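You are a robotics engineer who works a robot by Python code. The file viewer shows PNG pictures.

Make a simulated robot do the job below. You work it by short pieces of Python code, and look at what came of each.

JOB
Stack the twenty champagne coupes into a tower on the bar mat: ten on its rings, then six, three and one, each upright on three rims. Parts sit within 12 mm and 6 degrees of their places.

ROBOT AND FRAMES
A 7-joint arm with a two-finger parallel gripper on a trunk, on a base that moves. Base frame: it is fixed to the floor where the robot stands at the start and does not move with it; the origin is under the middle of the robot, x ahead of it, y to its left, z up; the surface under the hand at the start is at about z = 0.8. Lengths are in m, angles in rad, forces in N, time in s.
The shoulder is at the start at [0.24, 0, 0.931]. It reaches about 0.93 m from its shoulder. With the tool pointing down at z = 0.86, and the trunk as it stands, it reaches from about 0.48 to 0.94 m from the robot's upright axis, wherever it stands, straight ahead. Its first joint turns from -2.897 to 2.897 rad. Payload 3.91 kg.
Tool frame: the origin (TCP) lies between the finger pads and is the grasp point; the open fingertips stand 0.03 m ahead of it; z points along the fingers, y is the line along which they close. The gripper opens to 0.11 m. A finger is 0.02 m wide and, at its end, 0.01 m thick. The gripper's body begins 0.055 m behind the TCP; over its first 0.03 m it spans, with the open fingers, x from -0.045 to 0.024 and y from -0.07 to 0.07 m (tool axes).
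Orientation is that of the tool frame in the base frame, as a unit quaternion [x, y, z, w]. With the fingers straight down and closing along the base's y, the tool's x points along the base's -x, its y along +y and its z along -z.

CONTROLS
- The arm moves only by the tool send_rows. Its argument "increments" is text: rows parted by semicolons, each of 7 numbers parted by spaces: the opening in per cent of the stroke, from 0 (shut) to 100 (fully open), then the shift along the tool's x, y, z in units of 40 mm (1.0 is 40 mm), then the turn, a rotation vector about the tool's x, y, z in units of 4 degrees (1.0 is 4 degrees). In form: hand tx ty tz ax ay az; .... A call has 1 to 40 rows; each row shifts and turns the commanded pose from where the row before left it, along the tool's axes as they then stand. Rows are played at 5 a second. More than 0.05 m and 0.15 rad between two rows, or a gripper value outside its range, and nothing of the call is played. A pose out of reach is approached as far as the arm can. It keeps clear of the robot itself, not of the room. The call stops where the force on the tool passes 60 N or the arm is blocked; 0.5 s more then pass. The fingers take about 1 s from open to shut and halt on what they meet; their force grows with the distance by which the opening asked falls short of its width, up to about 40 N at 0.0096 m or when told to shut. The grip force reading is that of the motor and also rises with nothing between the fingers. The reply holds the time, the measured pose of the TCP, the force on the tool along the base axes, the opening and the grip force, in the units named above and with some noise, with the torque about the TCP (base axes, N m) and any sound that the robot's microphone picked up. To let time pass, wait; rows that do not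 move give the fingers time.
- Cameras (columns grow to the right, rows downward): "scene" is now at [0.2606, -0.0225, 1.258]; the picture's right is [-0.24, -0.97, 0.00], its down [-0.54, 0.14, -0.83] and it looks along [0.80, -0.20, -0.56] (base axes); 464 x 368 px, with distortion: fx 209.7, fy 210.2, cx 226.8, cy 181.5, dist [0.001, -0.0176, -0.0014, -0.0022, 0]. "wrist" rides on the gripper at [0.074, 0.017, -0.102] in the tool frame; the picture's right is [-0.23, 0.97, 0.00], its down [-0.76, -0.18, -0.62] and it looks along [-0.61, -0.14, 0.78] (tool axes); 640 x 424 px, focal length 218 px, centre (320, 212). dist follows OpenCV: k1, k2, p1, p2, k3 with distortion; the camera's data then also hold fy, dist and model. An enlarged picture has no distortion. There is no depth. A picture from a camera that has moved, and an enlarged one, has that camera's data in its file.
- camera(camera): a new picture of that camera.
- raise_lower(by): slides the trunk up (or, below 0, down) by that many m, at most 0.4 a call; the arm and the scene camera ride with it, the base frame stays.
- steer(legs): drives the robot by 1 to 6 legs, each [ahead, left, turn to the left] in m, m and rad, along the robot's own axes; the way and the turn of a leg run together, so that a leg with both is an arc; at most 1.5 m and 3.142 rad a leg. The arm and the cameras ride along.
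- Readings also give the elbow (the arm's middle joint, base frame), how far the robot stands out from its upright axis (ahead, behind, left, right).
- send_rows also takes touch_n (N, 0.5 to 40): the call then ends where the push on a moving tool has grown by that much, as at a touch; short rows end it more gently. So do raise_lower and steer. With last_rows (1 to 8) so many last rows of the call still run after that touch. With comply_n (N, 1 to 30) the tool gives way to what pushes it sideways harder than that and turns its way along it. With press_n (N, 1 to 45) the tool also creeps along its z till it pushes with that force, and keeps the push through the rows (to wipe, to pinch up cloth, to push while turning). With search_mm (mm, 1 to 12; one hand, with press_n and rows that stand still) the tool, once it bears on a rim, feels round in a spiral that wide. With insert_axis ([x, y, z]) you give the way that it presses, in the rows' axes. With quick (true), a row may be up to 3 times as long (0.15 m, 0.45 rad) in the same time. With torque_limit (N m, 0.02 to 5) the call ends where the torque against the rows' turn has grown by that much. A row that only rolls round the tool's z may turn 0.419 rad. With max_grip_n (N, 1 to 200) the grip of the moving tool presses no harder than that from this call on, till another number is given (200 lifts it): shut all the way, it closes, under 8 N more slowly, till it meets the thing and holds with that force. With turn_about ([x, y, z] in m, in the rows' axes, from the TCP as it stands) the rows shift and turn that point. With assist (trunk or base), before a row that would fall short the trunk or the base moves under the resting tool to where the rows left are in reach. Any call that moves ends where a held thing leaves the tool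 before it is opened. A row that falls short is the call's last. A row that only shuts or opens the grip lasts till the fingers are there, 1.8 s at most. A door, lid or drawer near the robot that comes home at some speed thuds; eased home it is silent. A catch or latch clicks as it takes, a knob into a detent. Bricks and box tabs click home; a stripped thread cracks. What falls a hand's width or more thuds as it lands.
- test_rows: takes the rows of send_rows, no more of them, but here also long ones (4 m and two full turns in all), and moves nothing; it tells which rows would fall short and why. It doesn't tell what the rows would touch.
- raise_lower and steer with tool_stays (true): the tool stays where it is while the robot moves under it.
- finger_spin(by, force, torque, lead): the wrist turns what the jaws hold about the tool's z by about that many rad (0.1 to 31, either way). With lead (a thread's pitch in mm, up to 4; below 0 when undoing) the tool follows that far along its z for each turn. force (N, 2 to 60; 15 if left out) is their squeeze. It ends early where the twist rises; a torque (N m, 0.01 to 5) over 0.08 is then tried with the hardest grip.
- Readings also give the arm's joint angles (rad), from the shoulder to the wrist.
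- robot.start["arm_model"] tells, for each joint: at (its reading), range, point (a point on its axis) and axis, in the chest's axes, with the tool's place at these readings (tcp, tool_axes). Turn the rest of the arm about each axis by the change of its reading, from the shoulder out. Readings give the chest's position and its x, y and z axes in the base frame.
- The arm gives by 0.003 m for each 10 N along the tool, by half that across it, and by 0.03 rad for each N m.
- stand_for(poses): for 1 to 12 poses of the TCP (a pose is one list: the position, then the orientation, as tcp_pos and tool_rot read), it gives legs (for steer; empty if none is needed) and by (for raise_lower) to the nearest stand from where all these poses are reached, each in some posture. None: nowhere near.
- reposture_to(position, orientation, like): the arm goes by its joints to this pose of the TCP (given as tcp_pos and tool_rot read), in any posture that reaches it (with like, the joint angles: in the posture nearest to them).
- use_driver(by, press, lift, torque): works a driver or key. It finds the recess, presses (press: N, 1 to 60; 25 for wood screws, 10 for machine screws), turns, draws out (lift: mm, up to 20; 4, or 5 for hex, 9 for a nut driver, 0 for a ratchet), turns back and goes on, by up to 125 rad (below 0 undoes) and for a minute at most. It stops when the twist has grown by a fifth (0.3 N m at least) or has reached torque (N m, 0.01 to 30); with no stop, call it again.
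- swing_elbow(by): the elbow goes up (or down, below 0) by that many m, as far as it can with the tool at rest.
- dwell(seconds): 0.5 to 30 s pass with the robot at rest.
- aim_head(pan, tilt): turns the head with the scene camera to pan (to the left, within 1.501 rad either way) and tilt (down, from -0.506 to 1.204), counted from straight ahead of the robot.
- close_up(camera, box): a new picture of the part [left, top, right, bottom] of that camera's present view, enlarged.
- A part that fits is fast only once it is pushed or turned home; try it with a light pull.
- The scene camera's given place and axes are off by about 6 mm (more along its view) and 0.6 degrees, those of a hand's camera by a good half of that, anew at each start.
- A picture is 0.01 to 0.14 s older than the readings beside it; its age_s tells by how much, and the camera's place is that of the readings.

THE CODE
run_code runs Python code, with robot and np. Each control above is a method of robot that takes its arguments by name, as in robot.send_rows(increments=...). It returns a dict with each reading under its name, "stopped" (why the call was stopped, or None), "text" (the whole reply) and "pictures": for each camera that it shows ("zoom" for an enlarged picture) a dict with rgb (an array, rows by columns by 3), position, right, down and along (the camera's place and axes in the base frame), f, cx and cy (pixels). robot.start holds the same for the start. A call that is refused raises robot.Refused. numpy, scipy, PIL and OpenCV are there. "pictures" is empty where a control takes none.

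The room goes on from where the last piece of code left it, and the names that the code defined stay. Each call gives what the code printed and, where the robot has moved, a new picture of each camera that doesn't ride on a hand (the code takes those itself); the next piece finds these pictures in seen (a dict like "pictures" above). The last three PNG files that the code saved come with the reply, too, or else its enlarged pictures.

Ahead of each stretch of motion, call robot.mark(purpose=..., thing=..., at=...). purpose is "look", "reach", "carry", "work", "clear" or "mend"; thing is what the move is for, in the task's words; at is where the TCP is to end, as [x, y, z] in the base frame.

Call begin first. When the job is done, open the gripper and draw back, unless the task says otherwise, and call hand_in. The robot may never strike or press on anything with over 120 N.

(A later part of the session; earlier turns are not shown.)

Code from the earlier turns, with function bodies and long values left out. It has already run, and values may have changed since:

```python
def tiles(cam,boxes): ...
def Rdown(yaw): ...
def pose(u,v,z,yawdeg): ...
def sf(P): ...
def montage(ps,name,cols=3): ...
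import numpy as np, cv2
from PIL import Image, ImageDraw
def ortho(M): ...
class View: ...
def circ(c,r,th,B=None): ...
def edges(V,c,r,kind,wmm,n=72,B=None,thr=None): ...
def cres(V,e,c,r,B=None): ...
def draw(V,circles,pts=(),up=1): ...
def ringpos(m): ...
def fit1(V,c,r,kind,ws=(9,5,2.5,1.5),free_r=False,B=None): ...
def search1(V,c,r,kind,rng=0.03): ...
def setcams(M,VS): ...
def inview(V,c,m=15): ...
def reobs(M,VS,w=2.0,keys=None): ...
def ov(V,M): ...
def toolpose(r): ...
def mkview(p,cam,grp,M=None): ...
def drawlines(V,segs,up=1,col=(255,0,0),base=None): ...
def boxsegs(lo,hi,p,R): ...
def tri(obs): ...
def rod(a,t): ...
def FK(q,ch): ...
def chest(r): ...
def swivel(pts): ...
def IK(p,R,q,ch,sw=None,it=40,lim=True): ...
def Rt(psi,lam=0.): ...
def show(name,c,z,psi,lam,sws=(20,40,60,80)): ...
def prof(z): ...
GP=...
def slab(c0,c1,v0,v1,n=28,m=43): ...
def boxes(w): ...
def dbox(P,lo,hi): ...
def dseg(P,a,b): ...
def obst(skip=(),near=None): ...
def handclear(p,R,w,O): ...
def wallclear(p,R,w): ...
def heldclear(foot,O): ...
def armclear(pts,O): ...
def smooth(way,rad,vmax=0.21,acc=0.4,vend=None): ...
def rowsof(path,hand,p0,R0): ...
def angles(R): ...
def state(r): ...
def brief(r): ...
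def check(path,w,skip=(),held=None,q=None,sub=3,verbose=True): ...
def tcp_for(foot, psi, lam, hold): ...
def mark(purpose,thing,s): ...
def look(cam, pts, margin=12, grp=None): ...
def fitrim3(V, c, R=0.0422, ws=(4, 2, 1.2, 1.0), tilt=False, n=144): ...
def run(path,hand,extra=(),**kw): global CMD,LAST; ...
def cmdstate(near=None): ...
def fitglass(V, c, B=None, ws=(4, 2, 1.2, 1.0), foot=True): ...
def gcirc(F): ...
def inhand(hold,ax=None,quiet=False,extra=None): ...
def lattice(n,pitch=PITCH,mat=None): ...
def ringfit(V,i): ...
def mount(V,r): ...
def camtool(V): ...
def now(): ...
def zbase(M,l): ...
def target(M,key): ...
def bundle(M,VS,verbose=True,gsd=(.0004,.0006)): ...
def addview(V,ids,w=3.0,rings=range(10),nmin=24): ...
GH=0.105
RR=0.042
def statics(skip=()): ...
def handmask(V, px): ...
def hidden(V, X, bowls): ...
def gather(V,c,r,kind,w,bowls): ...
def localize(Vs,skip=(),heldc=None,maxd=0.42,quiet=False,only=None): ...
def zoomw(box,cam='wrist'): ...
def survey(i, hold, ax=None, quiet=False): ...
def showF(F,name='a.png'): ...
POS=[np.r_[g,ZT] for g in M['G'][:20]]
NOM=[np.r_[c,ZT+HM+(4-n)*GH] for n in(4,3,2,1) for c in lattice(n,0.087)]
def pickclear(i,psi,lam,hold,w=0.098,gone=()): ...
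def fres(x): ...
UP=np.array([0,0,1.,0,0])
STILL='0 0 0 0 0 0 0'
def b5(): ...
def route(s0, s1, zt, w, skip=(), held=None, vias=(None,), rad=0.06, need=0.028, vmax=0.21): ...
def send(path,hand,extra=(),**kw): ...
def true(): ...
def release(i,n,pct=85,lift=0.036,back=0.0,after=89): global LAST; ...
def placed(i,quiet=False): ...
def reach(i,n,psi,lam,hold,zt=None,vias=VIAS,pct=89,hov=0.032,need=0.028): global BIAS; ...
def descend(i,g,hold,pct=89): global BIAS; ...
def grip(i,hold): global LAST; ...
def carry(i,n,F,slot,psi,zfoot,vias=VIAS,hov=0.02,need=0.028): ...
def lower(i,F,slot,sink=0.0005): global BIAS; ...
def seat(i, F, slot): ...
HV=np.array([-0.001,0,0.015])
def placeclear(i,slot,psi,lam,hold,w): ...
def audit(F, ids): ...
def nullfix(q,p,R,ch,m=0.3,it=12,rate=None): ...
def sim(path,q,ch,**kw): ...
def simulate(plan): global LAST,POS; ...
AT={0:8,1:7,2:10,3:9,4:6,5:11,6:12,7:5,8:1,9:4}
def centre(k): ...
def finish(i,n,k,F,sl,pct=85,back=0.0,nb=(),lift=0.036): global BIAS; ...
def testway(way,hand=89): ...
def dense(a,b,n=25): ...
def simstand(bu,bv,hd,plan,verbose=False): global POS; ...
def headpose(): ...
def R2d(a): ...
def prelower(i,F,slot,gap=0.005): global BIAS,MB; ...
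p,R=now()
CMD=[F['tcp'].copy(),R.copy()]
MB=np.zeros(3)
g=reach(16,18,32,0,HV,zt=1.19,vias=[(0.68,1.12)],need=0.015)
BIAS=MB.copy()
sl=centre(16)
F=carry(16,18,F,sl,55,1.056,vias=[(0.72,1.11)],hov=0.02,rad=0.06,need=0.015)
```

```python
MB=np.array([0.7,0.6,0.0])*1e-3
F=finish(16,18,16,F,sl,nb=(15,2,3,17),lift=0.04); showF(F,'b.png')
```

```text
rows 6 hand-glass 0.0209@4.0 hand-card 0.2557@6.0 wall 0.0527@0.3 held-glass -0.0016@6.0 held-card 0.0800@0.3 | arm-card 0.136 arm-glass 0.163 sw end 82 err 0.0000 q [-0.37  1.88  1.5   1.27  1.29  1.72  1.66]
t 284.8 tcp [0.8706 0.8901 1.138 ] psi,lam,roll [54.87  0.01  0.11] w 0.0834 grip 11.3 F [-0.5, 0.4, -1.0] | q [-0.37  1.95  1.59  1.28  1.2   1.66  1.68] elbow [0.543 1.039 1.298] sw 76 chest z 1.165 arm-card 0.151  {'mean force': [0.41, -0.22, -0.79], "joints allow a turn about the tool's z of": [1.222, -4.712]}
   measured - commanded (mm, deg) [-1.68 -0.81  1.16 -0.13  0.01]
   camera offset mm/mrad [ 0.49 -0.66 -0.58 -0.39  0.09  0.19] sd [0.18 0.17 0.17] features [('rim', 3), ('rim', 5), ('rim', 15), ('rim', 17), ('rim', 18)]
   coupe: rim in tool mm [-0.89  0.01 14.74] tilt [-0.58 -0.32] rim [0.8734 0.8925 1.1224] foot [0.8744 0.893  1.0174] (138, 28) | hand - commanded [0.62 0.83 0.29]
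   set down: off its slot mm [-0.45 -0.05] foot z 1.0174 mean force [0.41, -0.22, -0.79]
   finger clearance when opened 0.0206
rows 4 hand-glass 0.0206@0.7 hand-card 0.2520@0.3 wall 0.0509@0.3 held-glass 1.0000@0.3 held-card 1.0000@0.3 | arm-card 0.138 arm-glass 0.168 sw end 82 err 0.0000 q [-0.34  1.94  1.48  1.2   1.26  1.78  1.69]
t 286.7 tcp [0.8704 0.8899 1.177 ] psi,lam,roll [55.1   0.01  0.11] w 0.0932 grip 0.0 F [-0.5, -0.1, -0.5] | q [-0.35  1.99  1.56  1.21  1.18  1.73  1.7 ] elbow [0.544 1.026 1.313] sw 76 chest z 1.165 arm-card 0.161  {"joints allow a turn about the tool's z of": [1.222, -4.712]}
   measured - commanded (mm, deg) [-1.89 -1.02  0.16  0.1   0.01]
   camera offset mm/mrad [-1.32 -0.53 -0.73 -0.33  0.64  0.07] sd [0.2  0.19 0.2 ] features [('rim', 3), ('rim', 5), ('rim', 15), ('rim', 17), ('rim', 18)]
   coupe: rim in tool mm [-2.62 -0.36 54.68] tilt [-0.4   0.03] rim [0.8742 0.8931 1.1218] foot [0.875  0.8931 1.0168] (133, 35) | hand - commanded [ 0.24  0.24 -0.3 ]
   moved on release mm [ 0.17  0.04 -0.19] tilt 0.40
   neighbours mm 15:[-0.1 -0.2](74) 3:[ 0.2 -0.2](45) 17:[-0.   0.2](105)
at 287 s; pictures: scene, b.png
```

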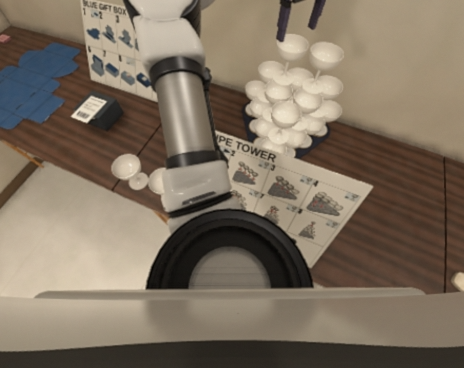

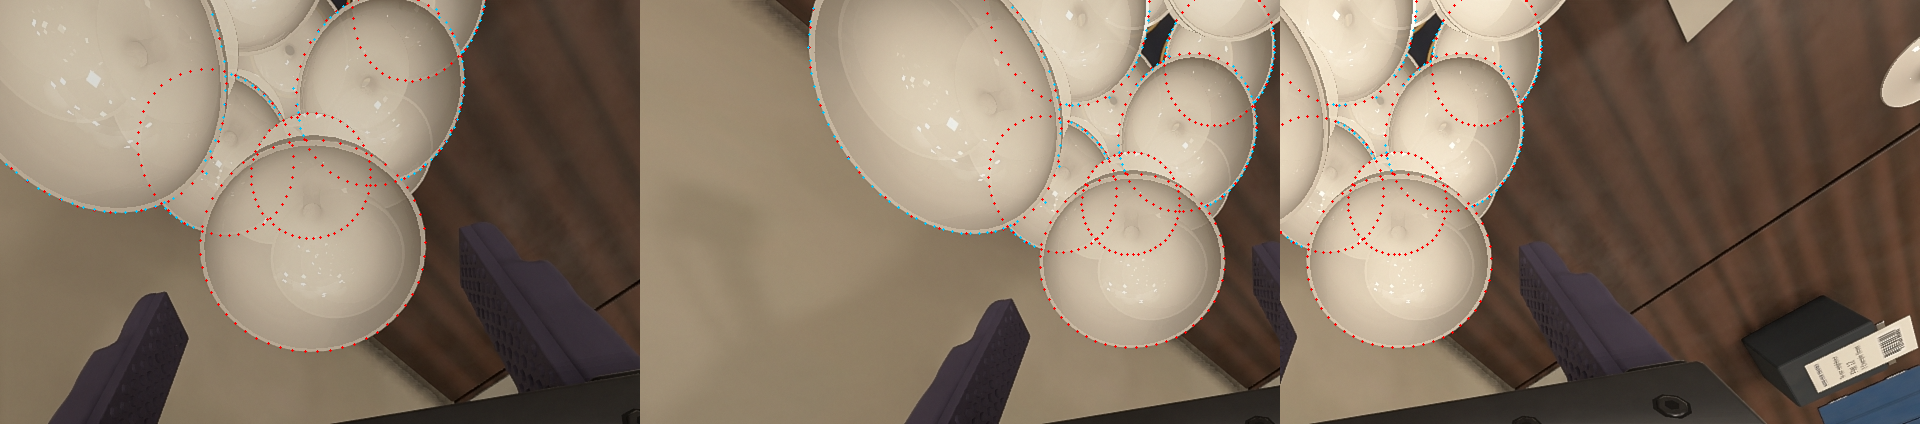

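```python
MB=np.array([0.5,0.2,0.2])*1e-3; BIAS=MB.copy()
print([(ps,np.round(np.array(pickclear(14,ps,0,HV))*1e3)) for ps in (75,80,85,90,95,100,105)])
g=reach(14,19,92,0,HV,zt=1.19,vias=[(0.64,1.12)],need=0.02)
F=descend(14,g,HV)
F=grip(14,HV); BIAS=MB.copy(); showF(F)
```

```text
[(75, array([ 50.,  23., 463.])), (80, array([ 50.,  28., 466.])), (85, array([ 50.,  29., 469.])), (90, array([ 50.,  27., 473.])), (95, array([ 50.,  27., 471.])), (100, array([ 50.,  28., 469.])), (105, array([ 50.,  31., 468.]))]
rows 22 hand-glass 0.0184@22.0 hand-card 0.0410@22.0 wall 0.0499@0.3 held-glass 1.0000@0.3 held-card 1.0000@0.3 | arm-card 0.091 arm-glass 0.189 sw end 84 err 0.0000 q [-1.77  1.66  1.63  2.36  1.55  1.46  1.36]
   via (0.64, 1.12)
   margin at speed 0.0184
t 291.4 tcp [0.4608 1.1098 0.9513] psi,lam,roll [92.03  0.11 -0.05] w 0.0982 grip 0.1 F [0.5, -0.2, 0.5] | q [-1.78  1.67  1.64  2.37  1.55  1.46  1.35] elbow [0.105 1.136 1.198] sw 84 chest z 1.166 arm-card 0.094  {"joints allow a turn about the tool's z of": [1.571, -4.363]}
   measured - commanded (mm, deg) [-2.14 -0.83 -0.5   0.03  0.11]
   camera offset mm/mrad [ 0.01 -1.43 -1.04 -0.61 -0.   -0.02] sd [0.28 0.55 0.56] features [('foot', 13)]
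   coupe: rim in tool mm [-2.21 -1.11 46.72] tilt [-0.07  0.06] rim [0.4632 1.1126 0.9042] foot [0.4633 1.1125 0.7992] (137, 88) | hand - commanded [-0.92 -0.28 -0.86]
   coupe - estimate mm [-0.16  0.7  -0.82]
rows 4 hand-glass 0.0066@2.0 hand-card 0.0275@4.0 wall 0.4721@3.0 held-glass 1.0000@0.3 held-card 1.0000@0.3 | arm-card 0.075 arm-glass 0.164 sw end 84 err 0.0000 q [-1.76  1.63  1.72  2.35  1.64  1.42  1.35]
t 292.7 tcp [0.4621 1.1109 0.9191] psi,lam,roll [92.03  0.06 -0.15] w 0.0982 grip 0.0 F [-0.3, -0.5, 0.1] | q [-1.76  1.63  1.72  2.36  1.64  1.42  1.35] elbow [0.105 1.14  1.182] sw 83 chest z 1.166 arm-card 0.077  {"joints allow a turn about the tool's z of": [1.571, -4.363]}
   measured - commanded (mm, deg) [-1.22 -0.7  -0.98  0.03  0.06]
   coupe: rim in tool mm [-1.09 -0.07 15.33] tilt [-0.08  0.04] rim [0.4631 1.113  0.904 ] foot [0.4633 1.1129 0.799 ] (142, 91) | hand - commanded [-0.28  0.23 -0.75]
   grip: width 0.0831 force 10.0 [0.05, -0.04, 0.13] None
   coupe: rim in tool mm [-1.14  0.01 15.14] tilt [-0.09  0.06] rim [0.4631 1.1129 0.9041] foot [0.4633 1.1128 0.7991] (142, 90) | hand - commanded [-0.23  0.15 -0.86]
at 294 s; pictures: scene, a.png
```

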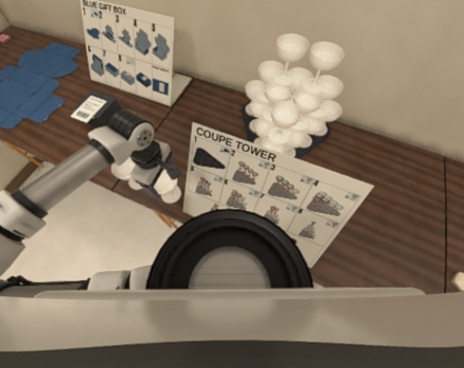

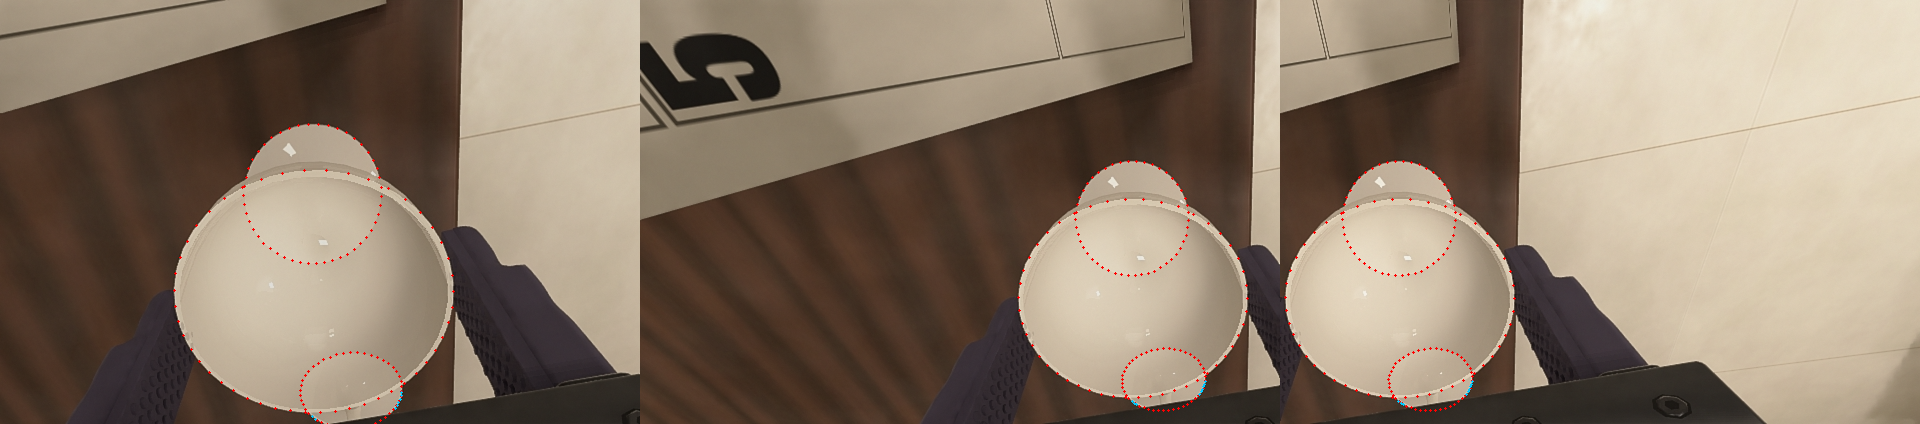

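```python
sl=centre(18); print([round(np.linalg.norm((sl-POS[AT[k]])[:2]),4) for k in (16,17)]); sl=sl+[-0.0004,0,0]
F=carry(14,19,F,sl,8,1.056,vias=[[(0.68,1.14),(0.745,0.89)]],hov=0.02,rad=0.05,need=0.02); showF(F,'a.png')
```

```text
[np.float64(0.0899), np.float64(0.0898)]
rows 26 hand-glass 0.0208@26.0 hand-card 0.0288@0.3 wall 0.1491@26.0 held-glass 0.0097@26.0 held-card 0.0243@0.3 | arm-card 0.079 arm-glass 0.182 sw end 84 err 0.0000 q [-0.49  1.9   1.38  1.6   1.23  1.74  2.23]
   via [(0.68, 1.14), (0.745, 0.89)]
   margin at speed 0.0085
t 300.0 tcp [0.794  0.8468 1.1577] psi,lam,roll [7.91 0.07 0.15] w 0.0831 grip 9.8 F [-0.3, 0.3, -1.5] | q [-0.49  1.92  1.39  1.61  1.22  1.73  2.24] elbow [0.515 1.068 1.294] sw 82 chest z 1.166 arm-card 0.159  {'mean force': [0.29, 0.19, -1.5], "joints allow a turn about the tool's z of": [0.698, -5.236]}
   measured - commanded (mm, deg) [-0.91 -0.    0.76 -0.09  0.07]
   camera offset mm/mrad [ 1.03  0.03 -1.01  0.48 -0.19  1.26] sd [0.19 0.19 0.19] features [('rim', 1), ('rim', 4), ('rim', 5), ('rim', 6), ('rim', 12), ('rim', 16), ('rim', 17), ('rim', 18), ('rim', 19)]
   coupe: rim in tool mm [-1.25 -0.03 15.42] tilt [-0.85 -0.31] rim [0.7981 0.8474 1.1418] foot [0.7996 0.8479 1.0368] (114, 38) | hand - commanded [1.89 0.29 0.28]
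at 300 s; pictures: scene, a.png
```

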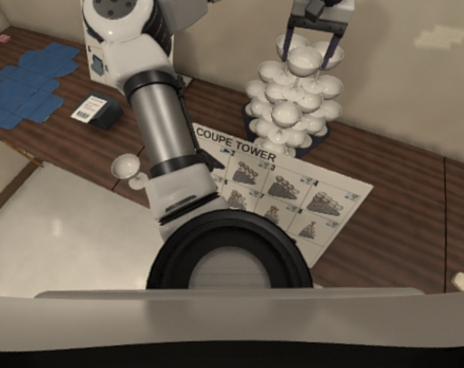

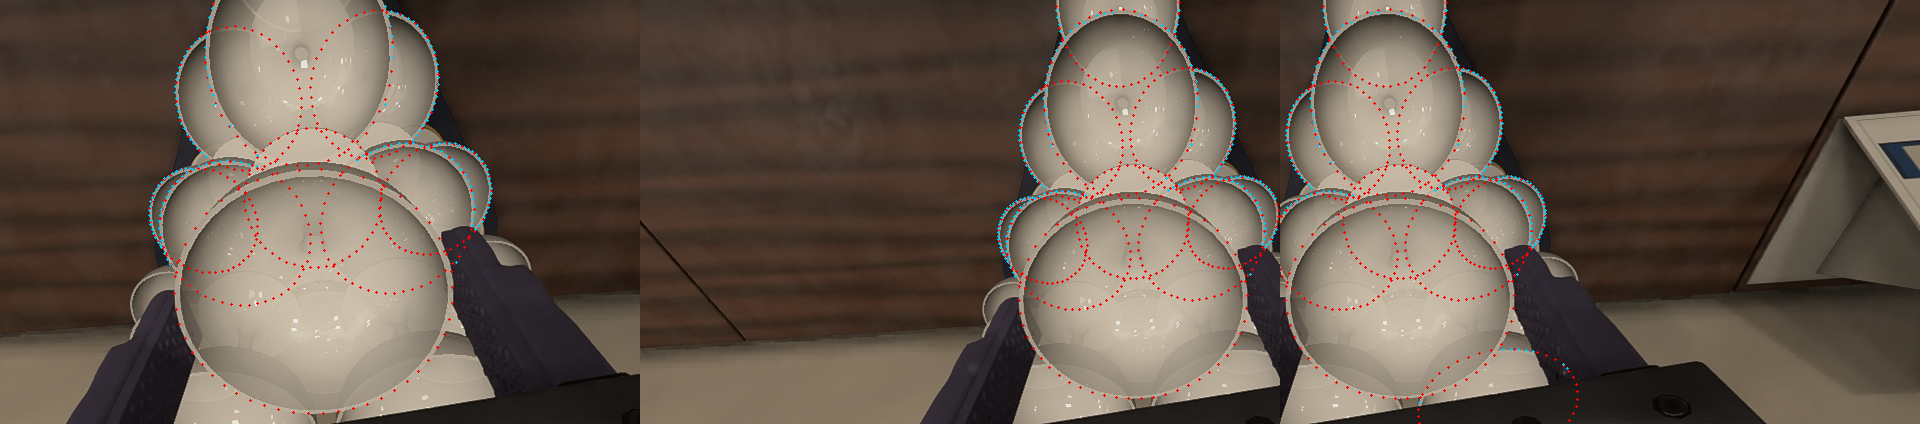

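```python
MB=np.array([1.2,0.3,0.2])*1e-3
F=finish(14,19,18,F,sl,nb=(15,16,17,18,19),lift=0.042); showF(F,'b.png')
for k in (16,17,18): print(k,np.round((POS[AT[k]]-NOM[k])[:2]*1e3,1))
print(centre(19),NOM[19])
```

```text
rows 6 hand-glass 0.0200@0.3 hand-card 0.1941@6.0 wall 0.1485@0.3 held-glass -0.0015@6.0 held-card 0.0800@0.3 | arm-card 0.144 arm-glass 0.164 sw end 84 err 0.0000 q [-0.49  1.87  1.4   1.63  1.25  1.72  2.22]
t 301.7 tcp [0.7898 0.846  1.1387] psi,lam,roll [7.91 0.11 0.04] w 0.0831 grip 10.4 F [0.2, 0.1, -0.7] | q [-0.5   1.9   1.41  1.65  1.24  1.7   2.22] elbow [0.515 1.074 1.282] sw 82 chest z 1.166 arm-card 0.151  {'mean force': [0.12, -0.08, -0.12], "joints allow a turn about the tool's z of": [0.698, -5.236]}
   measured - commanded (mm, deg) [-2.34  0.03  1.98 -0.09  0.11]
   camera offset mm/mrad [ 0.95  0.53 -0.25  0.06 -0.13  0.23] sd [0.16 0.17 0.13] features [('rim', 1), ('rim', 3), ('rim', 4), ('rim', 5), ('rim', 6), ('rim', 8), ('rim', 9), ('rim', 12), ('rim', 15), ('rim', 16), ('rim', 17), ('rim', 18), ('rim', 19)]
   coupe: rim in tool mm [-1.25 -0.05 15.39] tilt [-0.99 -0.3 ] rim [0.7944 0.8464 1.1223] foot [0.7962 0.8469 1.0173] (115, 40) | hand - commanded [0.91 0.22 0.92]
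   set down: off its slot mm [-0.37 -0.22] foot z 1.0173 mean force [0.12, -0.08, -0.12]
   finger clearance when opened 0.0225
rows 4 hand-glass 0.0225@0.3 hand-card 0.1956@0.3 wall 0.1514@0.3 held-glass 1.0000@0.3 held-card 1.0000@0.3 | arm-card 0.146 arm-glass 0.170 sw end 84 err 0.0000 q [-0.48  1.93  1.35  1.57  1.2   1.78  2.24]
t 303.7 tcp [0.7899 0.8462 1.1795] psi,lam,roll [7.91 0.11 0.04] w 0.0938 grip 0.1 F [-0.1, 0.3, -0.4] | q [-0.49  1.94  1.36  1.59  1.19  1.76  2.24] elbow [0.516 1.065 1.304] sw 82 chest z 1.166 arm-card 0.166  {"joints allow a turn about the tool's z of": [0.698, -5.236]}
   measured - commanded (mm, deg) [-2.27  0.24  0.78 -0.09  0.11]
   camera offset mm/mrad [ 0.28  1.5  -0.82 -0.44  0.25  0.98] sd [0.18 0.15 0.12] features [('rim', 0), ('rim', 1), ('rim', 2), ('rim', 4), ('rim', 5), ('rim', 6), ('rim', 12), ('rim', 15), ('rim', 16), ('rim', 17), ('rim', 18), ('rim', 19)]
   coupe: rim in tool mm [-2.47  0.39 57.24] tilt [-0.26  0.09] rim [0.7952 0.847  1.1215] foot [0.7957 0.8468 1.0165] (96, 41) | hand - commanded [ 0.57  0.2  -0.  ]
   moved on release mm [-0.71 -0.01 -0.53] tilt 0.27
   neighbours mm 15:[ 0.1 -0.1](84) 16:[ 0.1 -0.2](99) 17:[-0.1  0.1](89) 18:[-0.  -0.2](74) 19:[0.  0.2](85)
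16 [-0.2  0.5]
17 [-1.  -3.6]
18 [-4.4 -1.1]
[0.848  0.8474 1.122 ] [0.8499 0.8487 1.122 ]
at 304 s; pictures: scene, b.png
```

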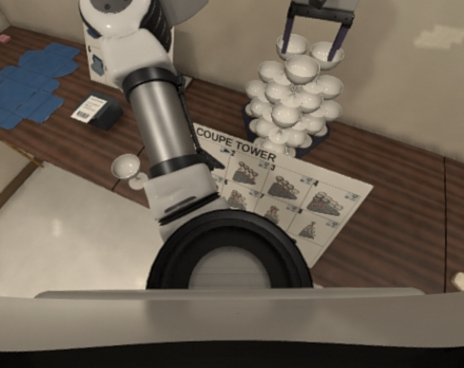

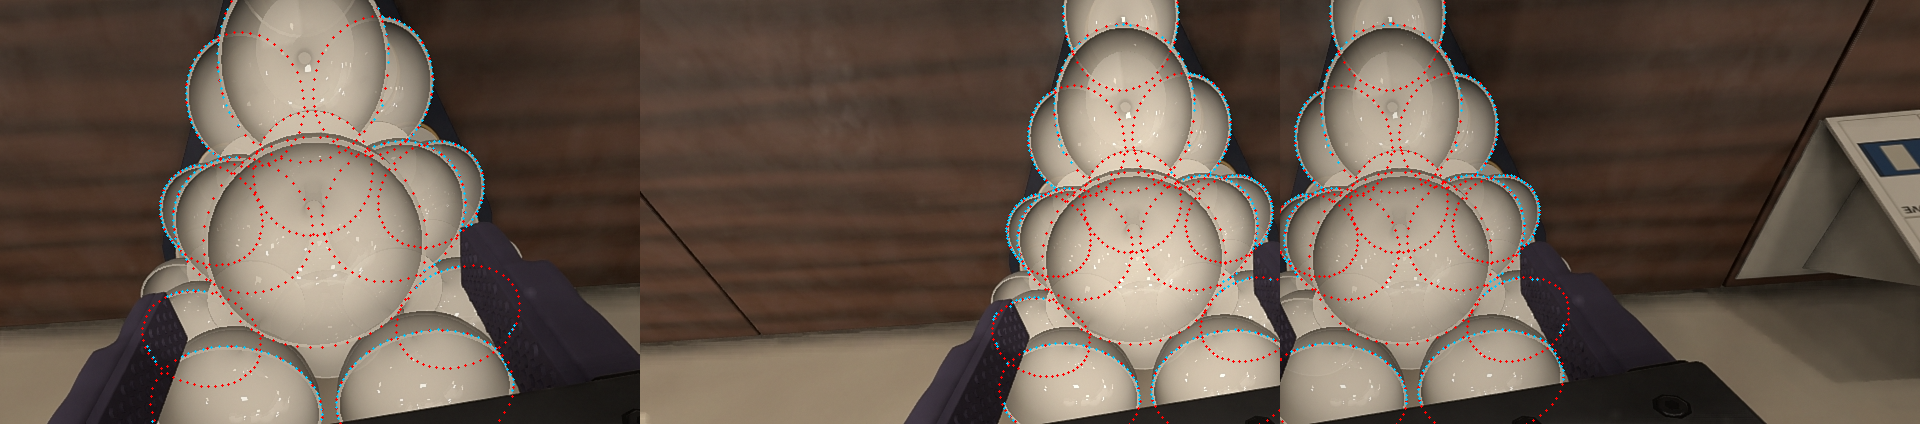

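```python
MB=np.array([0.3,0.1,0.0])*1e-3; BIAS=MB.copy()
HL2=np.array([-0.001,0,0.014])
g=reach(13,20,62,20,HL2,zt=1.19,vias=[(0.66,1.1)],need=0.03)
F=descend(13,g,HL2)
F=grip(13,HL2); BIAS=MB.copy()
sl=centre(19); s0=true(); t=tcp_for(sl,10,20,F['hold']); dz=t[2]-sl[2]
path,res,arm=route(s0,t+UP*0.018,1.158+dz,0.084,skip=(13,),held=F['hold'],vias=[None],rad=0.09)
print(np.round(res[2::3,4]*1e3),np.round(res[2::3,5]*1e3)); print(robot.test_rows(increments=';'.join(rowsof(path-b5(),0,*CMD)))['text'])
```

```text
rows 24 hand-glass 0.0151@24.0 hand-card 0.1154@24.0 wall 0.1526@0.3 held-glass 1.0000@0.3 held-card 1.0000@0.3 | arm-card 0.143 arm-glass 0.180 sw end 95 err 0.0000 q [-1.88  1.47  1.59  2.24  1.96  1.44  2.1 ]
   via (0.66, 1.1)
   margin at speed 0.0151
t 308.9 tcp [0.4571 1.2357 0.9501] psi,lam,roll [62.2  20.29  0.08] w 0.0978 grip 0.0 F [0.0, 0.0, 0.1] | q [-1.89  1.48  1.6   2.24  1.96  1.43  2.1 ] elbow [0.067 1.116 1.133] sw 94 chest z 1.166 arm-card 0.144  {"joints allow a turn about the tool's z of": [1.047, -5.411]}
   measured - commanded (mm, deg) [-1.88  0.49  0.29  0.2   0.29]
   camera offset mm/mrad [0. 0. 0. 0. 0. 0.] sd [0.8 0.8 0.8] features []
   coupe: rim in tool mm [ 9.8  -0.36 44.25] tilt [-0.06  0.02] rim [0.4619 1.2423 0.9062] foot [0.462  1.2422 0.8012] (140, 76) | hand - commanded [-0.37  1.83  1.33]
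   coupe - estimate mm [-0.11  1.93  1.24]
rows 4 hand-glass 0.0059@3.0 hand-card 0.1085@4.0 wall 0.4732@3.3 held-glass 1.0000@0.3 held-card 1.0000@0.3 | arm-card 0.133 arm-glass 0.149 sw end 94 err 0.0000 q [-1.89  1.44  1.67  2.22  2.03  1.39  2.1 ]
t 310.2 tcp [0.4569 1.2362 0.9182] psi,lam,roll [62.18 20.27 -0.03] w 0.0978 grip 0.1 F [1.4, 0.3, -0.7] | q [-1.9   1.44  1.67  2.23  2.04  1.4   2.1 ] elbow [0.067 1.118 1.116] sw 94 chest z 1.164 arm-card 0.132  {"joints allow a turn about the tool's z of": [1.047, -5.585]}
   measured - commanded (mm, deg) [-2.24  0.18  0.5   0.18  0.27]
   coupe: rim in tool mm [-0.49 -0.09 13.94] tilt [0.02 0.2 ] rim [0.4616 1.2417 0.9051] foot [0.4616 1.2413 0.8001] (143, 70) | hand - commanded [-0.05  1.02  0.36]
   grip: width 0.0836 force 10.8 [0.11, -0.02, -0.06] None
   coupe: rim in tool mm [-0.6   0.03 13.69] tilt [0.03 0.2 ] rim [0.4616 1.2417 0.9053] foot [0.4615 1.2413 0.8003] (142, 70) | hand - commanded [0.   0.95 0.25]
rows 26 hand-glass 0.1041@26.0 hand-card 0.1082@0.3 wall 0.1243@26.0 held-glass 0.0180@26.0 held-card 0.0800@0.3 | arm-card 0.135 arm-glass 0.226 sw end 92 err 0.0000 q [-0.43  1.92  1.17  1.52  1.51  1.76  2.23]
   via None
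[80. 80. 80. 80. 80. 80. 80. 80. 80. 80. 80. 80. 80. 80. 80. 80. 80. 80. 80. 51. 36. 36. 34. 31. 24. 18.] [80. 80. 80. 80. 80. 80. 80. 80. 80. 80. 80. 80. 80. 80. 80. 80. 80. 80. 80. 80. 80. 80. 80. 80. 80. 80.]
every row is in reach
at 312 s; pictures: scene, 746_zoom.png, 747_zoom.png, 748_zoom.png
```

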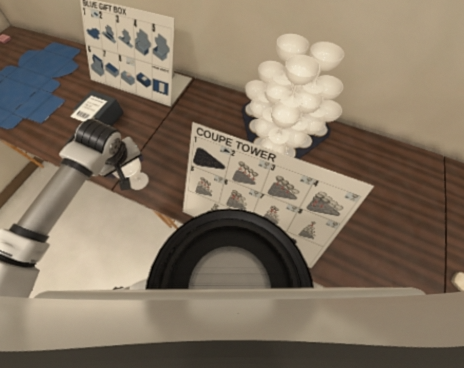

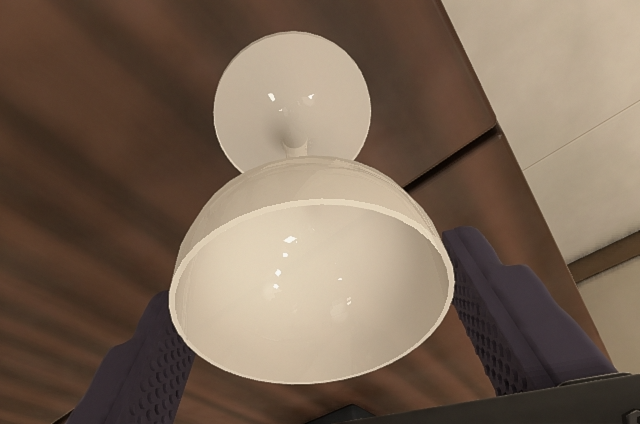

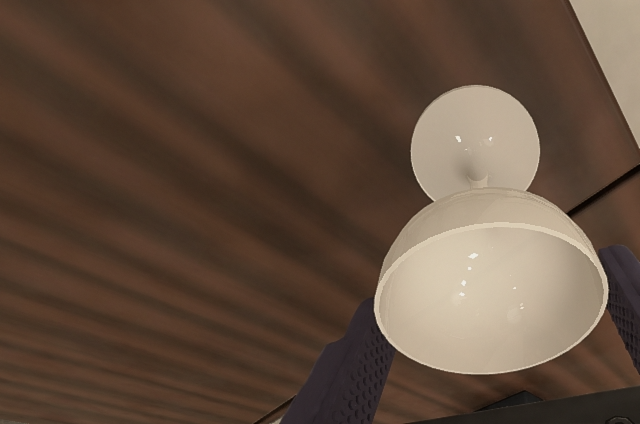

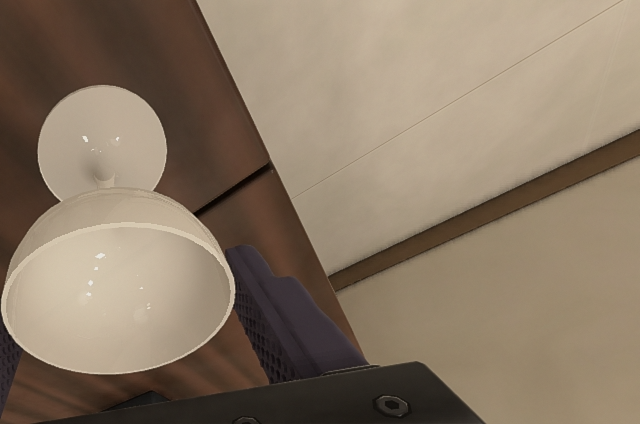

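```python
F=carry(13,20,F,sl,10,1.158,vias=[None],hov=0.018,rad=0.09); showF(F,'a.png')
```

```text
rows 26 hand-glass 0.1041@26.0 hand-card 0.1082@0.3 wall 0.1243@26.0 held-glass 0.0180@26.0 held-card 0.0800@0.3 | arm-card 0.135 arm-glass 0.226 sw end 92 err 0.0000 q [-0.43  1.92  1.17  1.52  1.51  1.76  2.23]
   via None
   margin at speed 0.0178
t 317.4 tcp [0.8424 0.8456 1.2586] psi,lam,roll [10.09 20.33 -0.13] w 0.0835 grip 11.1 F [-0.1, -0.7, -0.5] | q [-0.46  2.    1.24  1.53  1.43  1.68  2.23] elbow [0.514 1.053 1.325] sw 85 chest z 1.165 arm-card 0.177  {'mean force': [0.04, -0.2, -1.56], "joints allow a turn about the tool's z of": [0.698, -5.236]}
   measured - commanded (mm, deg) [-0.16 -0.69  0.94  0.09  0.33]
   camera offset mm/mrad [ 1.23  0.37 -1.72 -0.5   0.37  1.18] sd [0.17 0.19 0.17] features [('rim', 0), ('rim', 2), ('rim', 15), ('rim', 16), ('rim', 17), ('rim', 18)]
   coupe: rim in tool mm [-0.84 -0.02 14.14] tilt [-1.53 -0.15] rim [0.8494 0.8471 1.2459] foot [0.8522 0.8473 1.1409] (144, 43) | hand - commanded [ 1.27 -0.32  1.24]
at 317 s; pictures: scene, a.png
```

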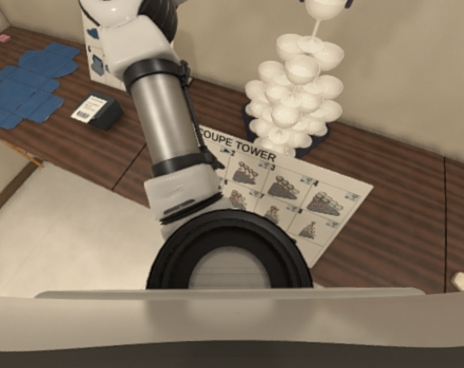

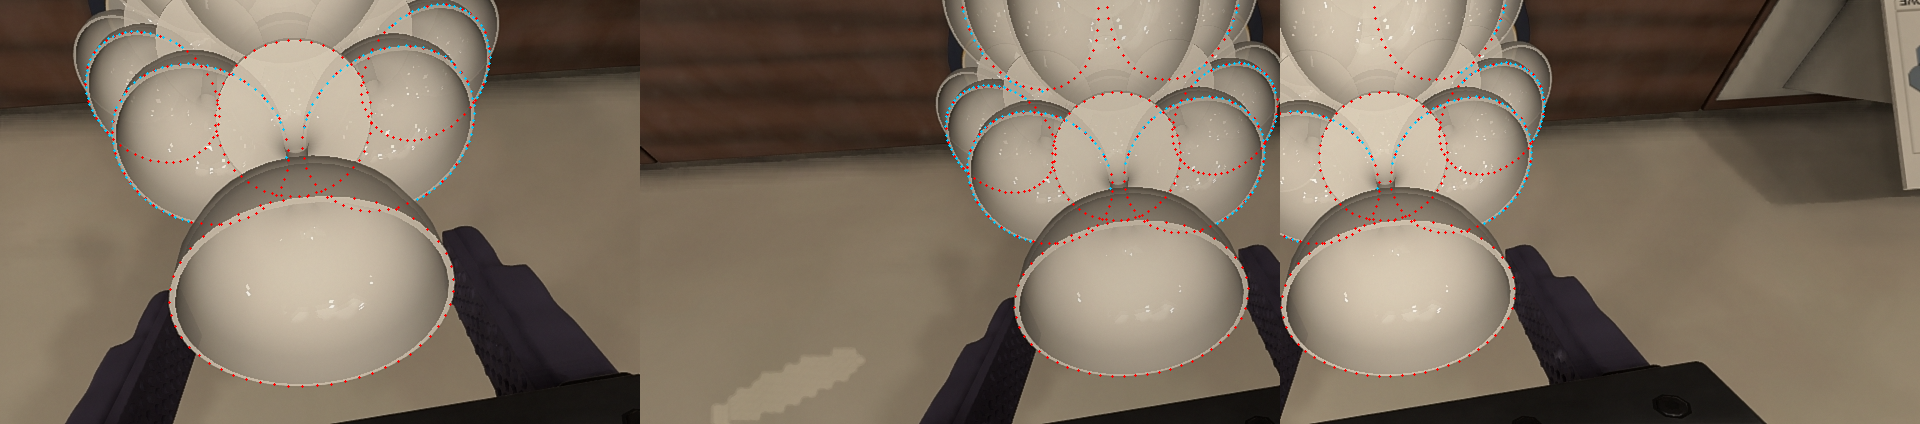

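```python
BIAS=F['tcp']-CMD[0]; s0=true()
R0=Rt(*s0[3:]); lam=s0[4]-1.4; R1=Rt(s0[3],lam); footvec=R0.T@(F['foot']-F['tcp'])
t=np.r_[sl+[0,0,0.005]-R1@footvec,s0[3],lam]; print((t-s0))
path=smooth([s0,np.r_[t[:2],s0[2]+(t[2]-s0[2])*0.5,t[3:]],t],0.006,vmax=0.04,vend=0.06)
check(path,0.084,skip=(13,),held=F['hold']); send(path,0,extra=[STILL])
F=survey(13,F['hold'],F['ax']); MB=F['tcp']-CMD[0]
F=finish(13,20,19,F,sl,nb=(14,15,16),lift=0.04,back=0.01); showF(F,'b.png')
```

```text
[-0.0013  0.0005 -0.0138  0.     -1.4   ]
rows 4 hand-glass 0.0915@4.0 hand-card 0.2670@4.0 wall 0.1231@4.0 held-glass 0.0050@4.0 held-card 0.0800@0.3 | arm-card 0.157 arm-glass 0.218 sw end 91 err 0.0000 q [-0.44  1.91  1.19  1.53  1.5   1.75  2.23]
t 318.5 tcp [0.8394 0.8465 1.2451] psi,lam,roll [10.11 18.76  0.22] w 0.0835 grip 11.7 F [0.2, -0.2, -1.2] | q [-0.47  1.98  1.25  1.54  1.42  1.68  2.22] elbow [0.517 1.056 1.318] sw 86 chest z 1.165 arm-card 0.173  {"joints allow a turn about the tool's z of": [0.698, -5.236]}
   measured - commanded (mm, deg) [-1.78 -0.37  1.19  0.11  0.16]
   camera offset mm/mrad [ 1.09  0.63 -0.62  0.36  0.44  0.47] sd [0.16 0.19 0.17] features [('rim', 0), ('rim', 2), ('rim', 14), ('rim', 15), ('rim', 16), ('rim', 17), ('rim', 18)]
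   coupe: rim in tool mm [-0.85 -0.02 14.15] tilt [0.02 0.07] rim [0.8464 0.8486 1.2313] foot [0.8464 0.8485 1.1263] (144, 45) | hand - commanded [-0.    0.76  0.61]
rows 3 hand-glass 0.0862@3.0 hand-card 0.2627@3.0 wall 0.1228@3.0 held-glass -0.0016@3.0 held-card 0.0800@0.3 | arm-card 0.155 arm-glass 0.214 sw end 91 err 0.0000 q [-0.44  1.91  1.2   1.54  1.5   1.75  2.22]
t 319.7 tcp [0.8413 0.8457 1.2408] psi,lam,roll [10.09 18.68  0.08] w 0.0835 grip 10.9 F [-0.2, -1.0, -1.1] | q [-0.46  1.97  1.26  1.54  1.43  1.68  2.22] elbow [0.52  1.056 1.318] sw 86 chest z 1.165 arm-card 0.171  {'mean force': [-0.08, 0.32, -0.36], "joints allow a turn about the tool's z of": [0.698, -5.236]}
   measured - commanded (mm, deg) [-1.5  -0.02  1.63  0.09  0.08]
   camera offset mm/mrad [ 0.38  1.06 -0.72  0.02 -0.07  1.04] sd [0.16 0.18 0.16] features [('rim', 0), ('rim', 2), ('rim', 14), ('rim', 15), ('rim', 16), ('rim', 17), ('rim', 18)]
   coupe: rim in tool mm [-0.84 -0.02 14.15] tilt [0.03 0.07] rim [0.849  0.8472 1.2276] foot [0.849  0.847  1.1226] (144, 45) | hand - commanded [0.96 0.42 1.6 ]
   set down: off its slot mm [ 0.97 -0.31] foot z 1.1226 mean force [-0.08, 0.32, -0.36]
   finger clearance when opened 0.0872
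rows 4 hand-glass 0.0887@0.3 hand-card 0.2652@0.3 wall 0.1214@0.3 held-glass 1.0000@0.3 held-card 1.0000@0.3 | arm-card 0.157 arm-glass 0.218 sw end 91 err 0.0000 q [-0.42  1.96  1.15  1.48  1.46  1.8   2.24]
t 321.6 tcp [0.8309 0.8435 1.2789] psi,lam,roll [10.09 18.68  0.08] w 0.0933 grip 0.2 F [0.1, 1.1, 0.1] | q [-0.46  2.03  1.22  1.49  1.39  1.73  2.24] elbow [0.513 1.043 1.335] sw 85 chest z 1.165 arm-card 0.183  {"joints allow a turn about the tool's z of": [0.698, -5.236]}
   measured - commanded (mm, deg) [-2.05 -0.48 -0.27  0.09  0.08]
   camera offset mm/mrad [ 1.24  0.95 -1.65  0.09 -0.3   0.71] sd [0.19 0.21 0.2 ] features [('rim', 0), ('rim', 2), ('rim', 15), ('rim', 16), ('rim', 17), ('rim', 18)]
   coupe: rim in tool mm [ 2.32 -0.1  54.67] tilt [-0.19  0.05] rim [0.8487 0.8471 1.2274] foot [0.8491 0.847  1.1224] (144, 45) | hand - commanded [0.72 0.48 0.78]
   moved on release mm [-0.06  0.05  0.43] tilt 0.20
   neighbours mm 15:[0. 0.](102) 16:[ 0. -0.](121)
at 322 s; pictures: scene, b.png
```

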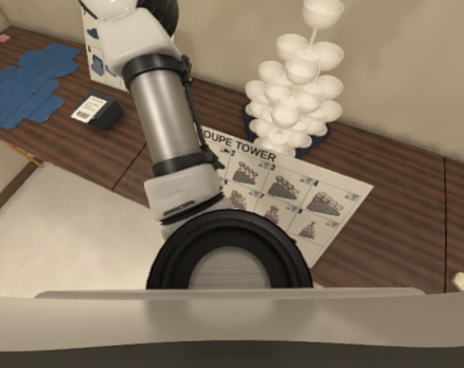

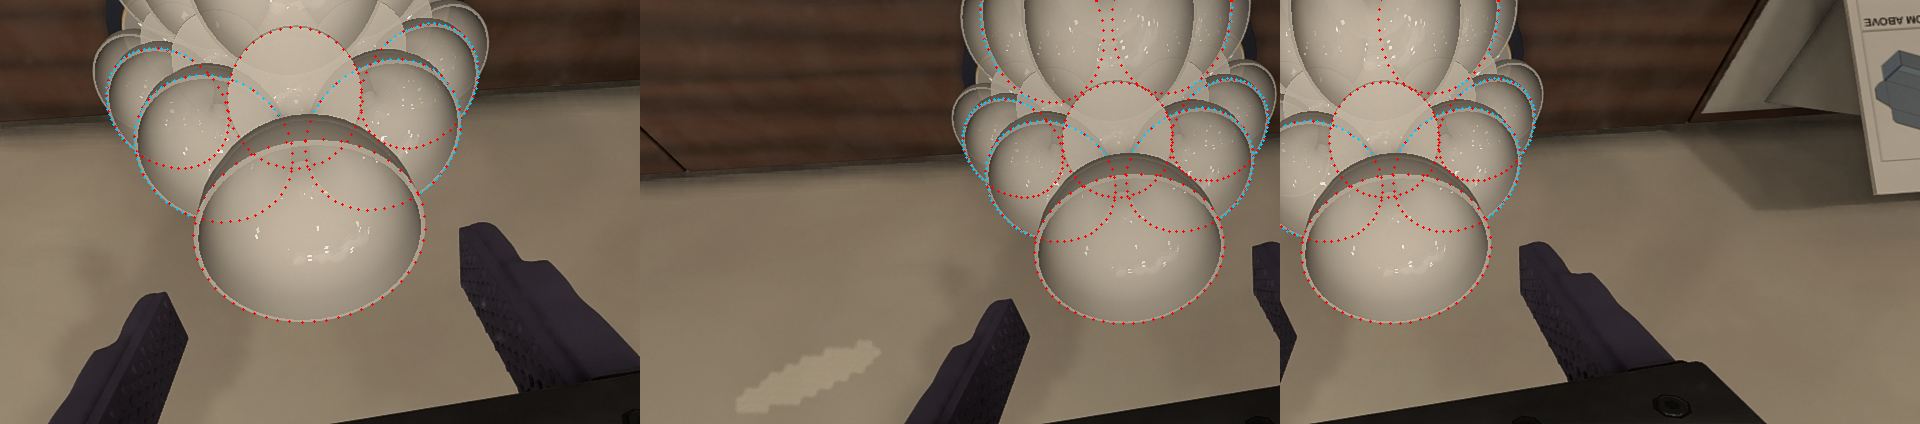

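```python
BIAS=F['tcp']-CMD[0]; s0=true(); t=np.array([0.62,1.08,1.27,38,25])
path=smooth([s0,s0+np.array([-0.09,0.02,0.012,3,2]),t],0.06)
res,arm,_=check(path,0.11); print(np.round(res[2::3,1]*1e3))
tr=robot.test_rows(increments=';'.join(rowsof(path-b5(),100,*CMD)))['text']; print(tr)
assert 'every row is in reach' in tr and res[:,1].min()>0.015 and arm[:,0].min()>0.03
mark('clear','champagne coupe tower',t)
send(path,100,extra=['100 0 0 0 0 0 0']*2)
Vt,Vtf=look('scene',np.vstack([GP+POS[AT[k]] for k in range(20)]))
Vw,Vwf=look('wrist',np.vstack([GP+POS[AT[k]] for k in range(20)]))
for k in range(20):
    c=POS[AT[k]]+[0,0,GH]; print(k,'from its place mm %.1f'%(np.linalg.norm((POS[AT[k]]-NOM[k])[:2])*1e3),end='; ')
d,E=localize([Vt],maxd=1.2); audit(dict(E=E),[AT[k] for k in range(20)])
Image.fromarray(Vt.rgb).resize((1392,1122),Image.LANCZOS).save('a.png')
Image.fromarray(draw(Vt,[(POS[AT[k]]+[0,0,GH],RR) for k in range(20)],up=2)).save('b.png')
Image.fromarray(Vwf.rgb).resize((1280,848),Image.LANCZOS).save('c.png')
```

```text
rows 12 hand-glass 0.0263@0.3 hand-card 0.1861@9.7 wall 0.1322@0.3 held-glass 1.0000@0.3 held-card 1.0000@0.3 | arm-card 0.171 arm-glass 0.177 sw end 91 err 0.0000 q [-1.34  1.91  0.93  2.01  1.36  1.75  2.09]
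[ 27.  31.  39.  51.  61.  77. 101. 129. 161. 191. 211. 218.]
every row is in reach
t 324.5 tcp [0.6162 1.0783 1.2691] psi,lam,roll [38.18 25.12 -0.01] w 0.1099 grip 0.1 F [-0.3, 0.4, -1.1] | q [-1.32  1.88  0.91  2.02  1.38  1.79  2.08] elbow [0.256 1.164 1.294] sw 94 chest z 1.166 arm-card 0.233  {'mean force': [-0.01, 0.4, -0.38], "joints allow a turn about the tool's z of": [0.873, -1.396]}
   measured - commanded (mm, deg) [-3.11 -1.18 -0.12  0.18  0.12]
0 from its place mm 4.8; 1 from its place mm 3.7; 2 from its place mm 2.0; 3 from its place mm 4.3; 4 from its place mm 2.7; 5 from its place mm 1.2; 6 from its place mm 3.5; 7 from its place mm 2.9; 8 from its place mm 5.1; 9 from its place mm 5.4; 10 from its place mm 2.4; 11 from its place mm 2.1; 12 from its place mm 4.5; 13 from its place mm 1.4; 14 from its place mm 3.4; 15 from its place mm 4.6; 16 from its place mm 0.6; 17 from its place mm 3.7; 18 from its place mm 4.6; 19 from its place mm 2.0;    camera offset mm/mrad [ 1.25 -0.24 -0.97 -0.99 -0.51 -0.04] sd [0.45 0.42 0.37] features [('foot', 1), ('foot', 5), ('foot', 6), ('foot', 8), ('foot', 9), ('foot', 12), ('rim', 0), ('rim', 1), ('rim', 2), ('rim', 4), ('rim', 5), ('rim', 6), ('rim', 8), ('rim', 9), ('rim', 12), ('rim', 13), ('rim', 14), ('rim', 15), ('rim', 16), ('rim', 17), ('rim', 18), ('rim', 19)]
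   neighbours mm 8:[-0.4  0.4](44) 9:[-0.1  0. ](48) 6:[-0.5  0.8](43) 12:[-0.1 -0. ](50) 5:[-0.1  0.7](29) 1:[ 0.2 -0.2](42) 4:[0.7 0.3](28) 2:[-0.  -0.1](51) 0:[-0.5 -0.2](50) 17:[0.2 0.5](30) 18:[ 0.2 -0.3](37) 19:[0.1 0.3](47) 16:[ 0.2 -0. ](55) 15:[ 0.  -0.2](54) 14:[0.1 0.2](45) 13:[-0.  -0.3](46)
at 325 s; pictures: scene, a.png, b.png, c.png
```

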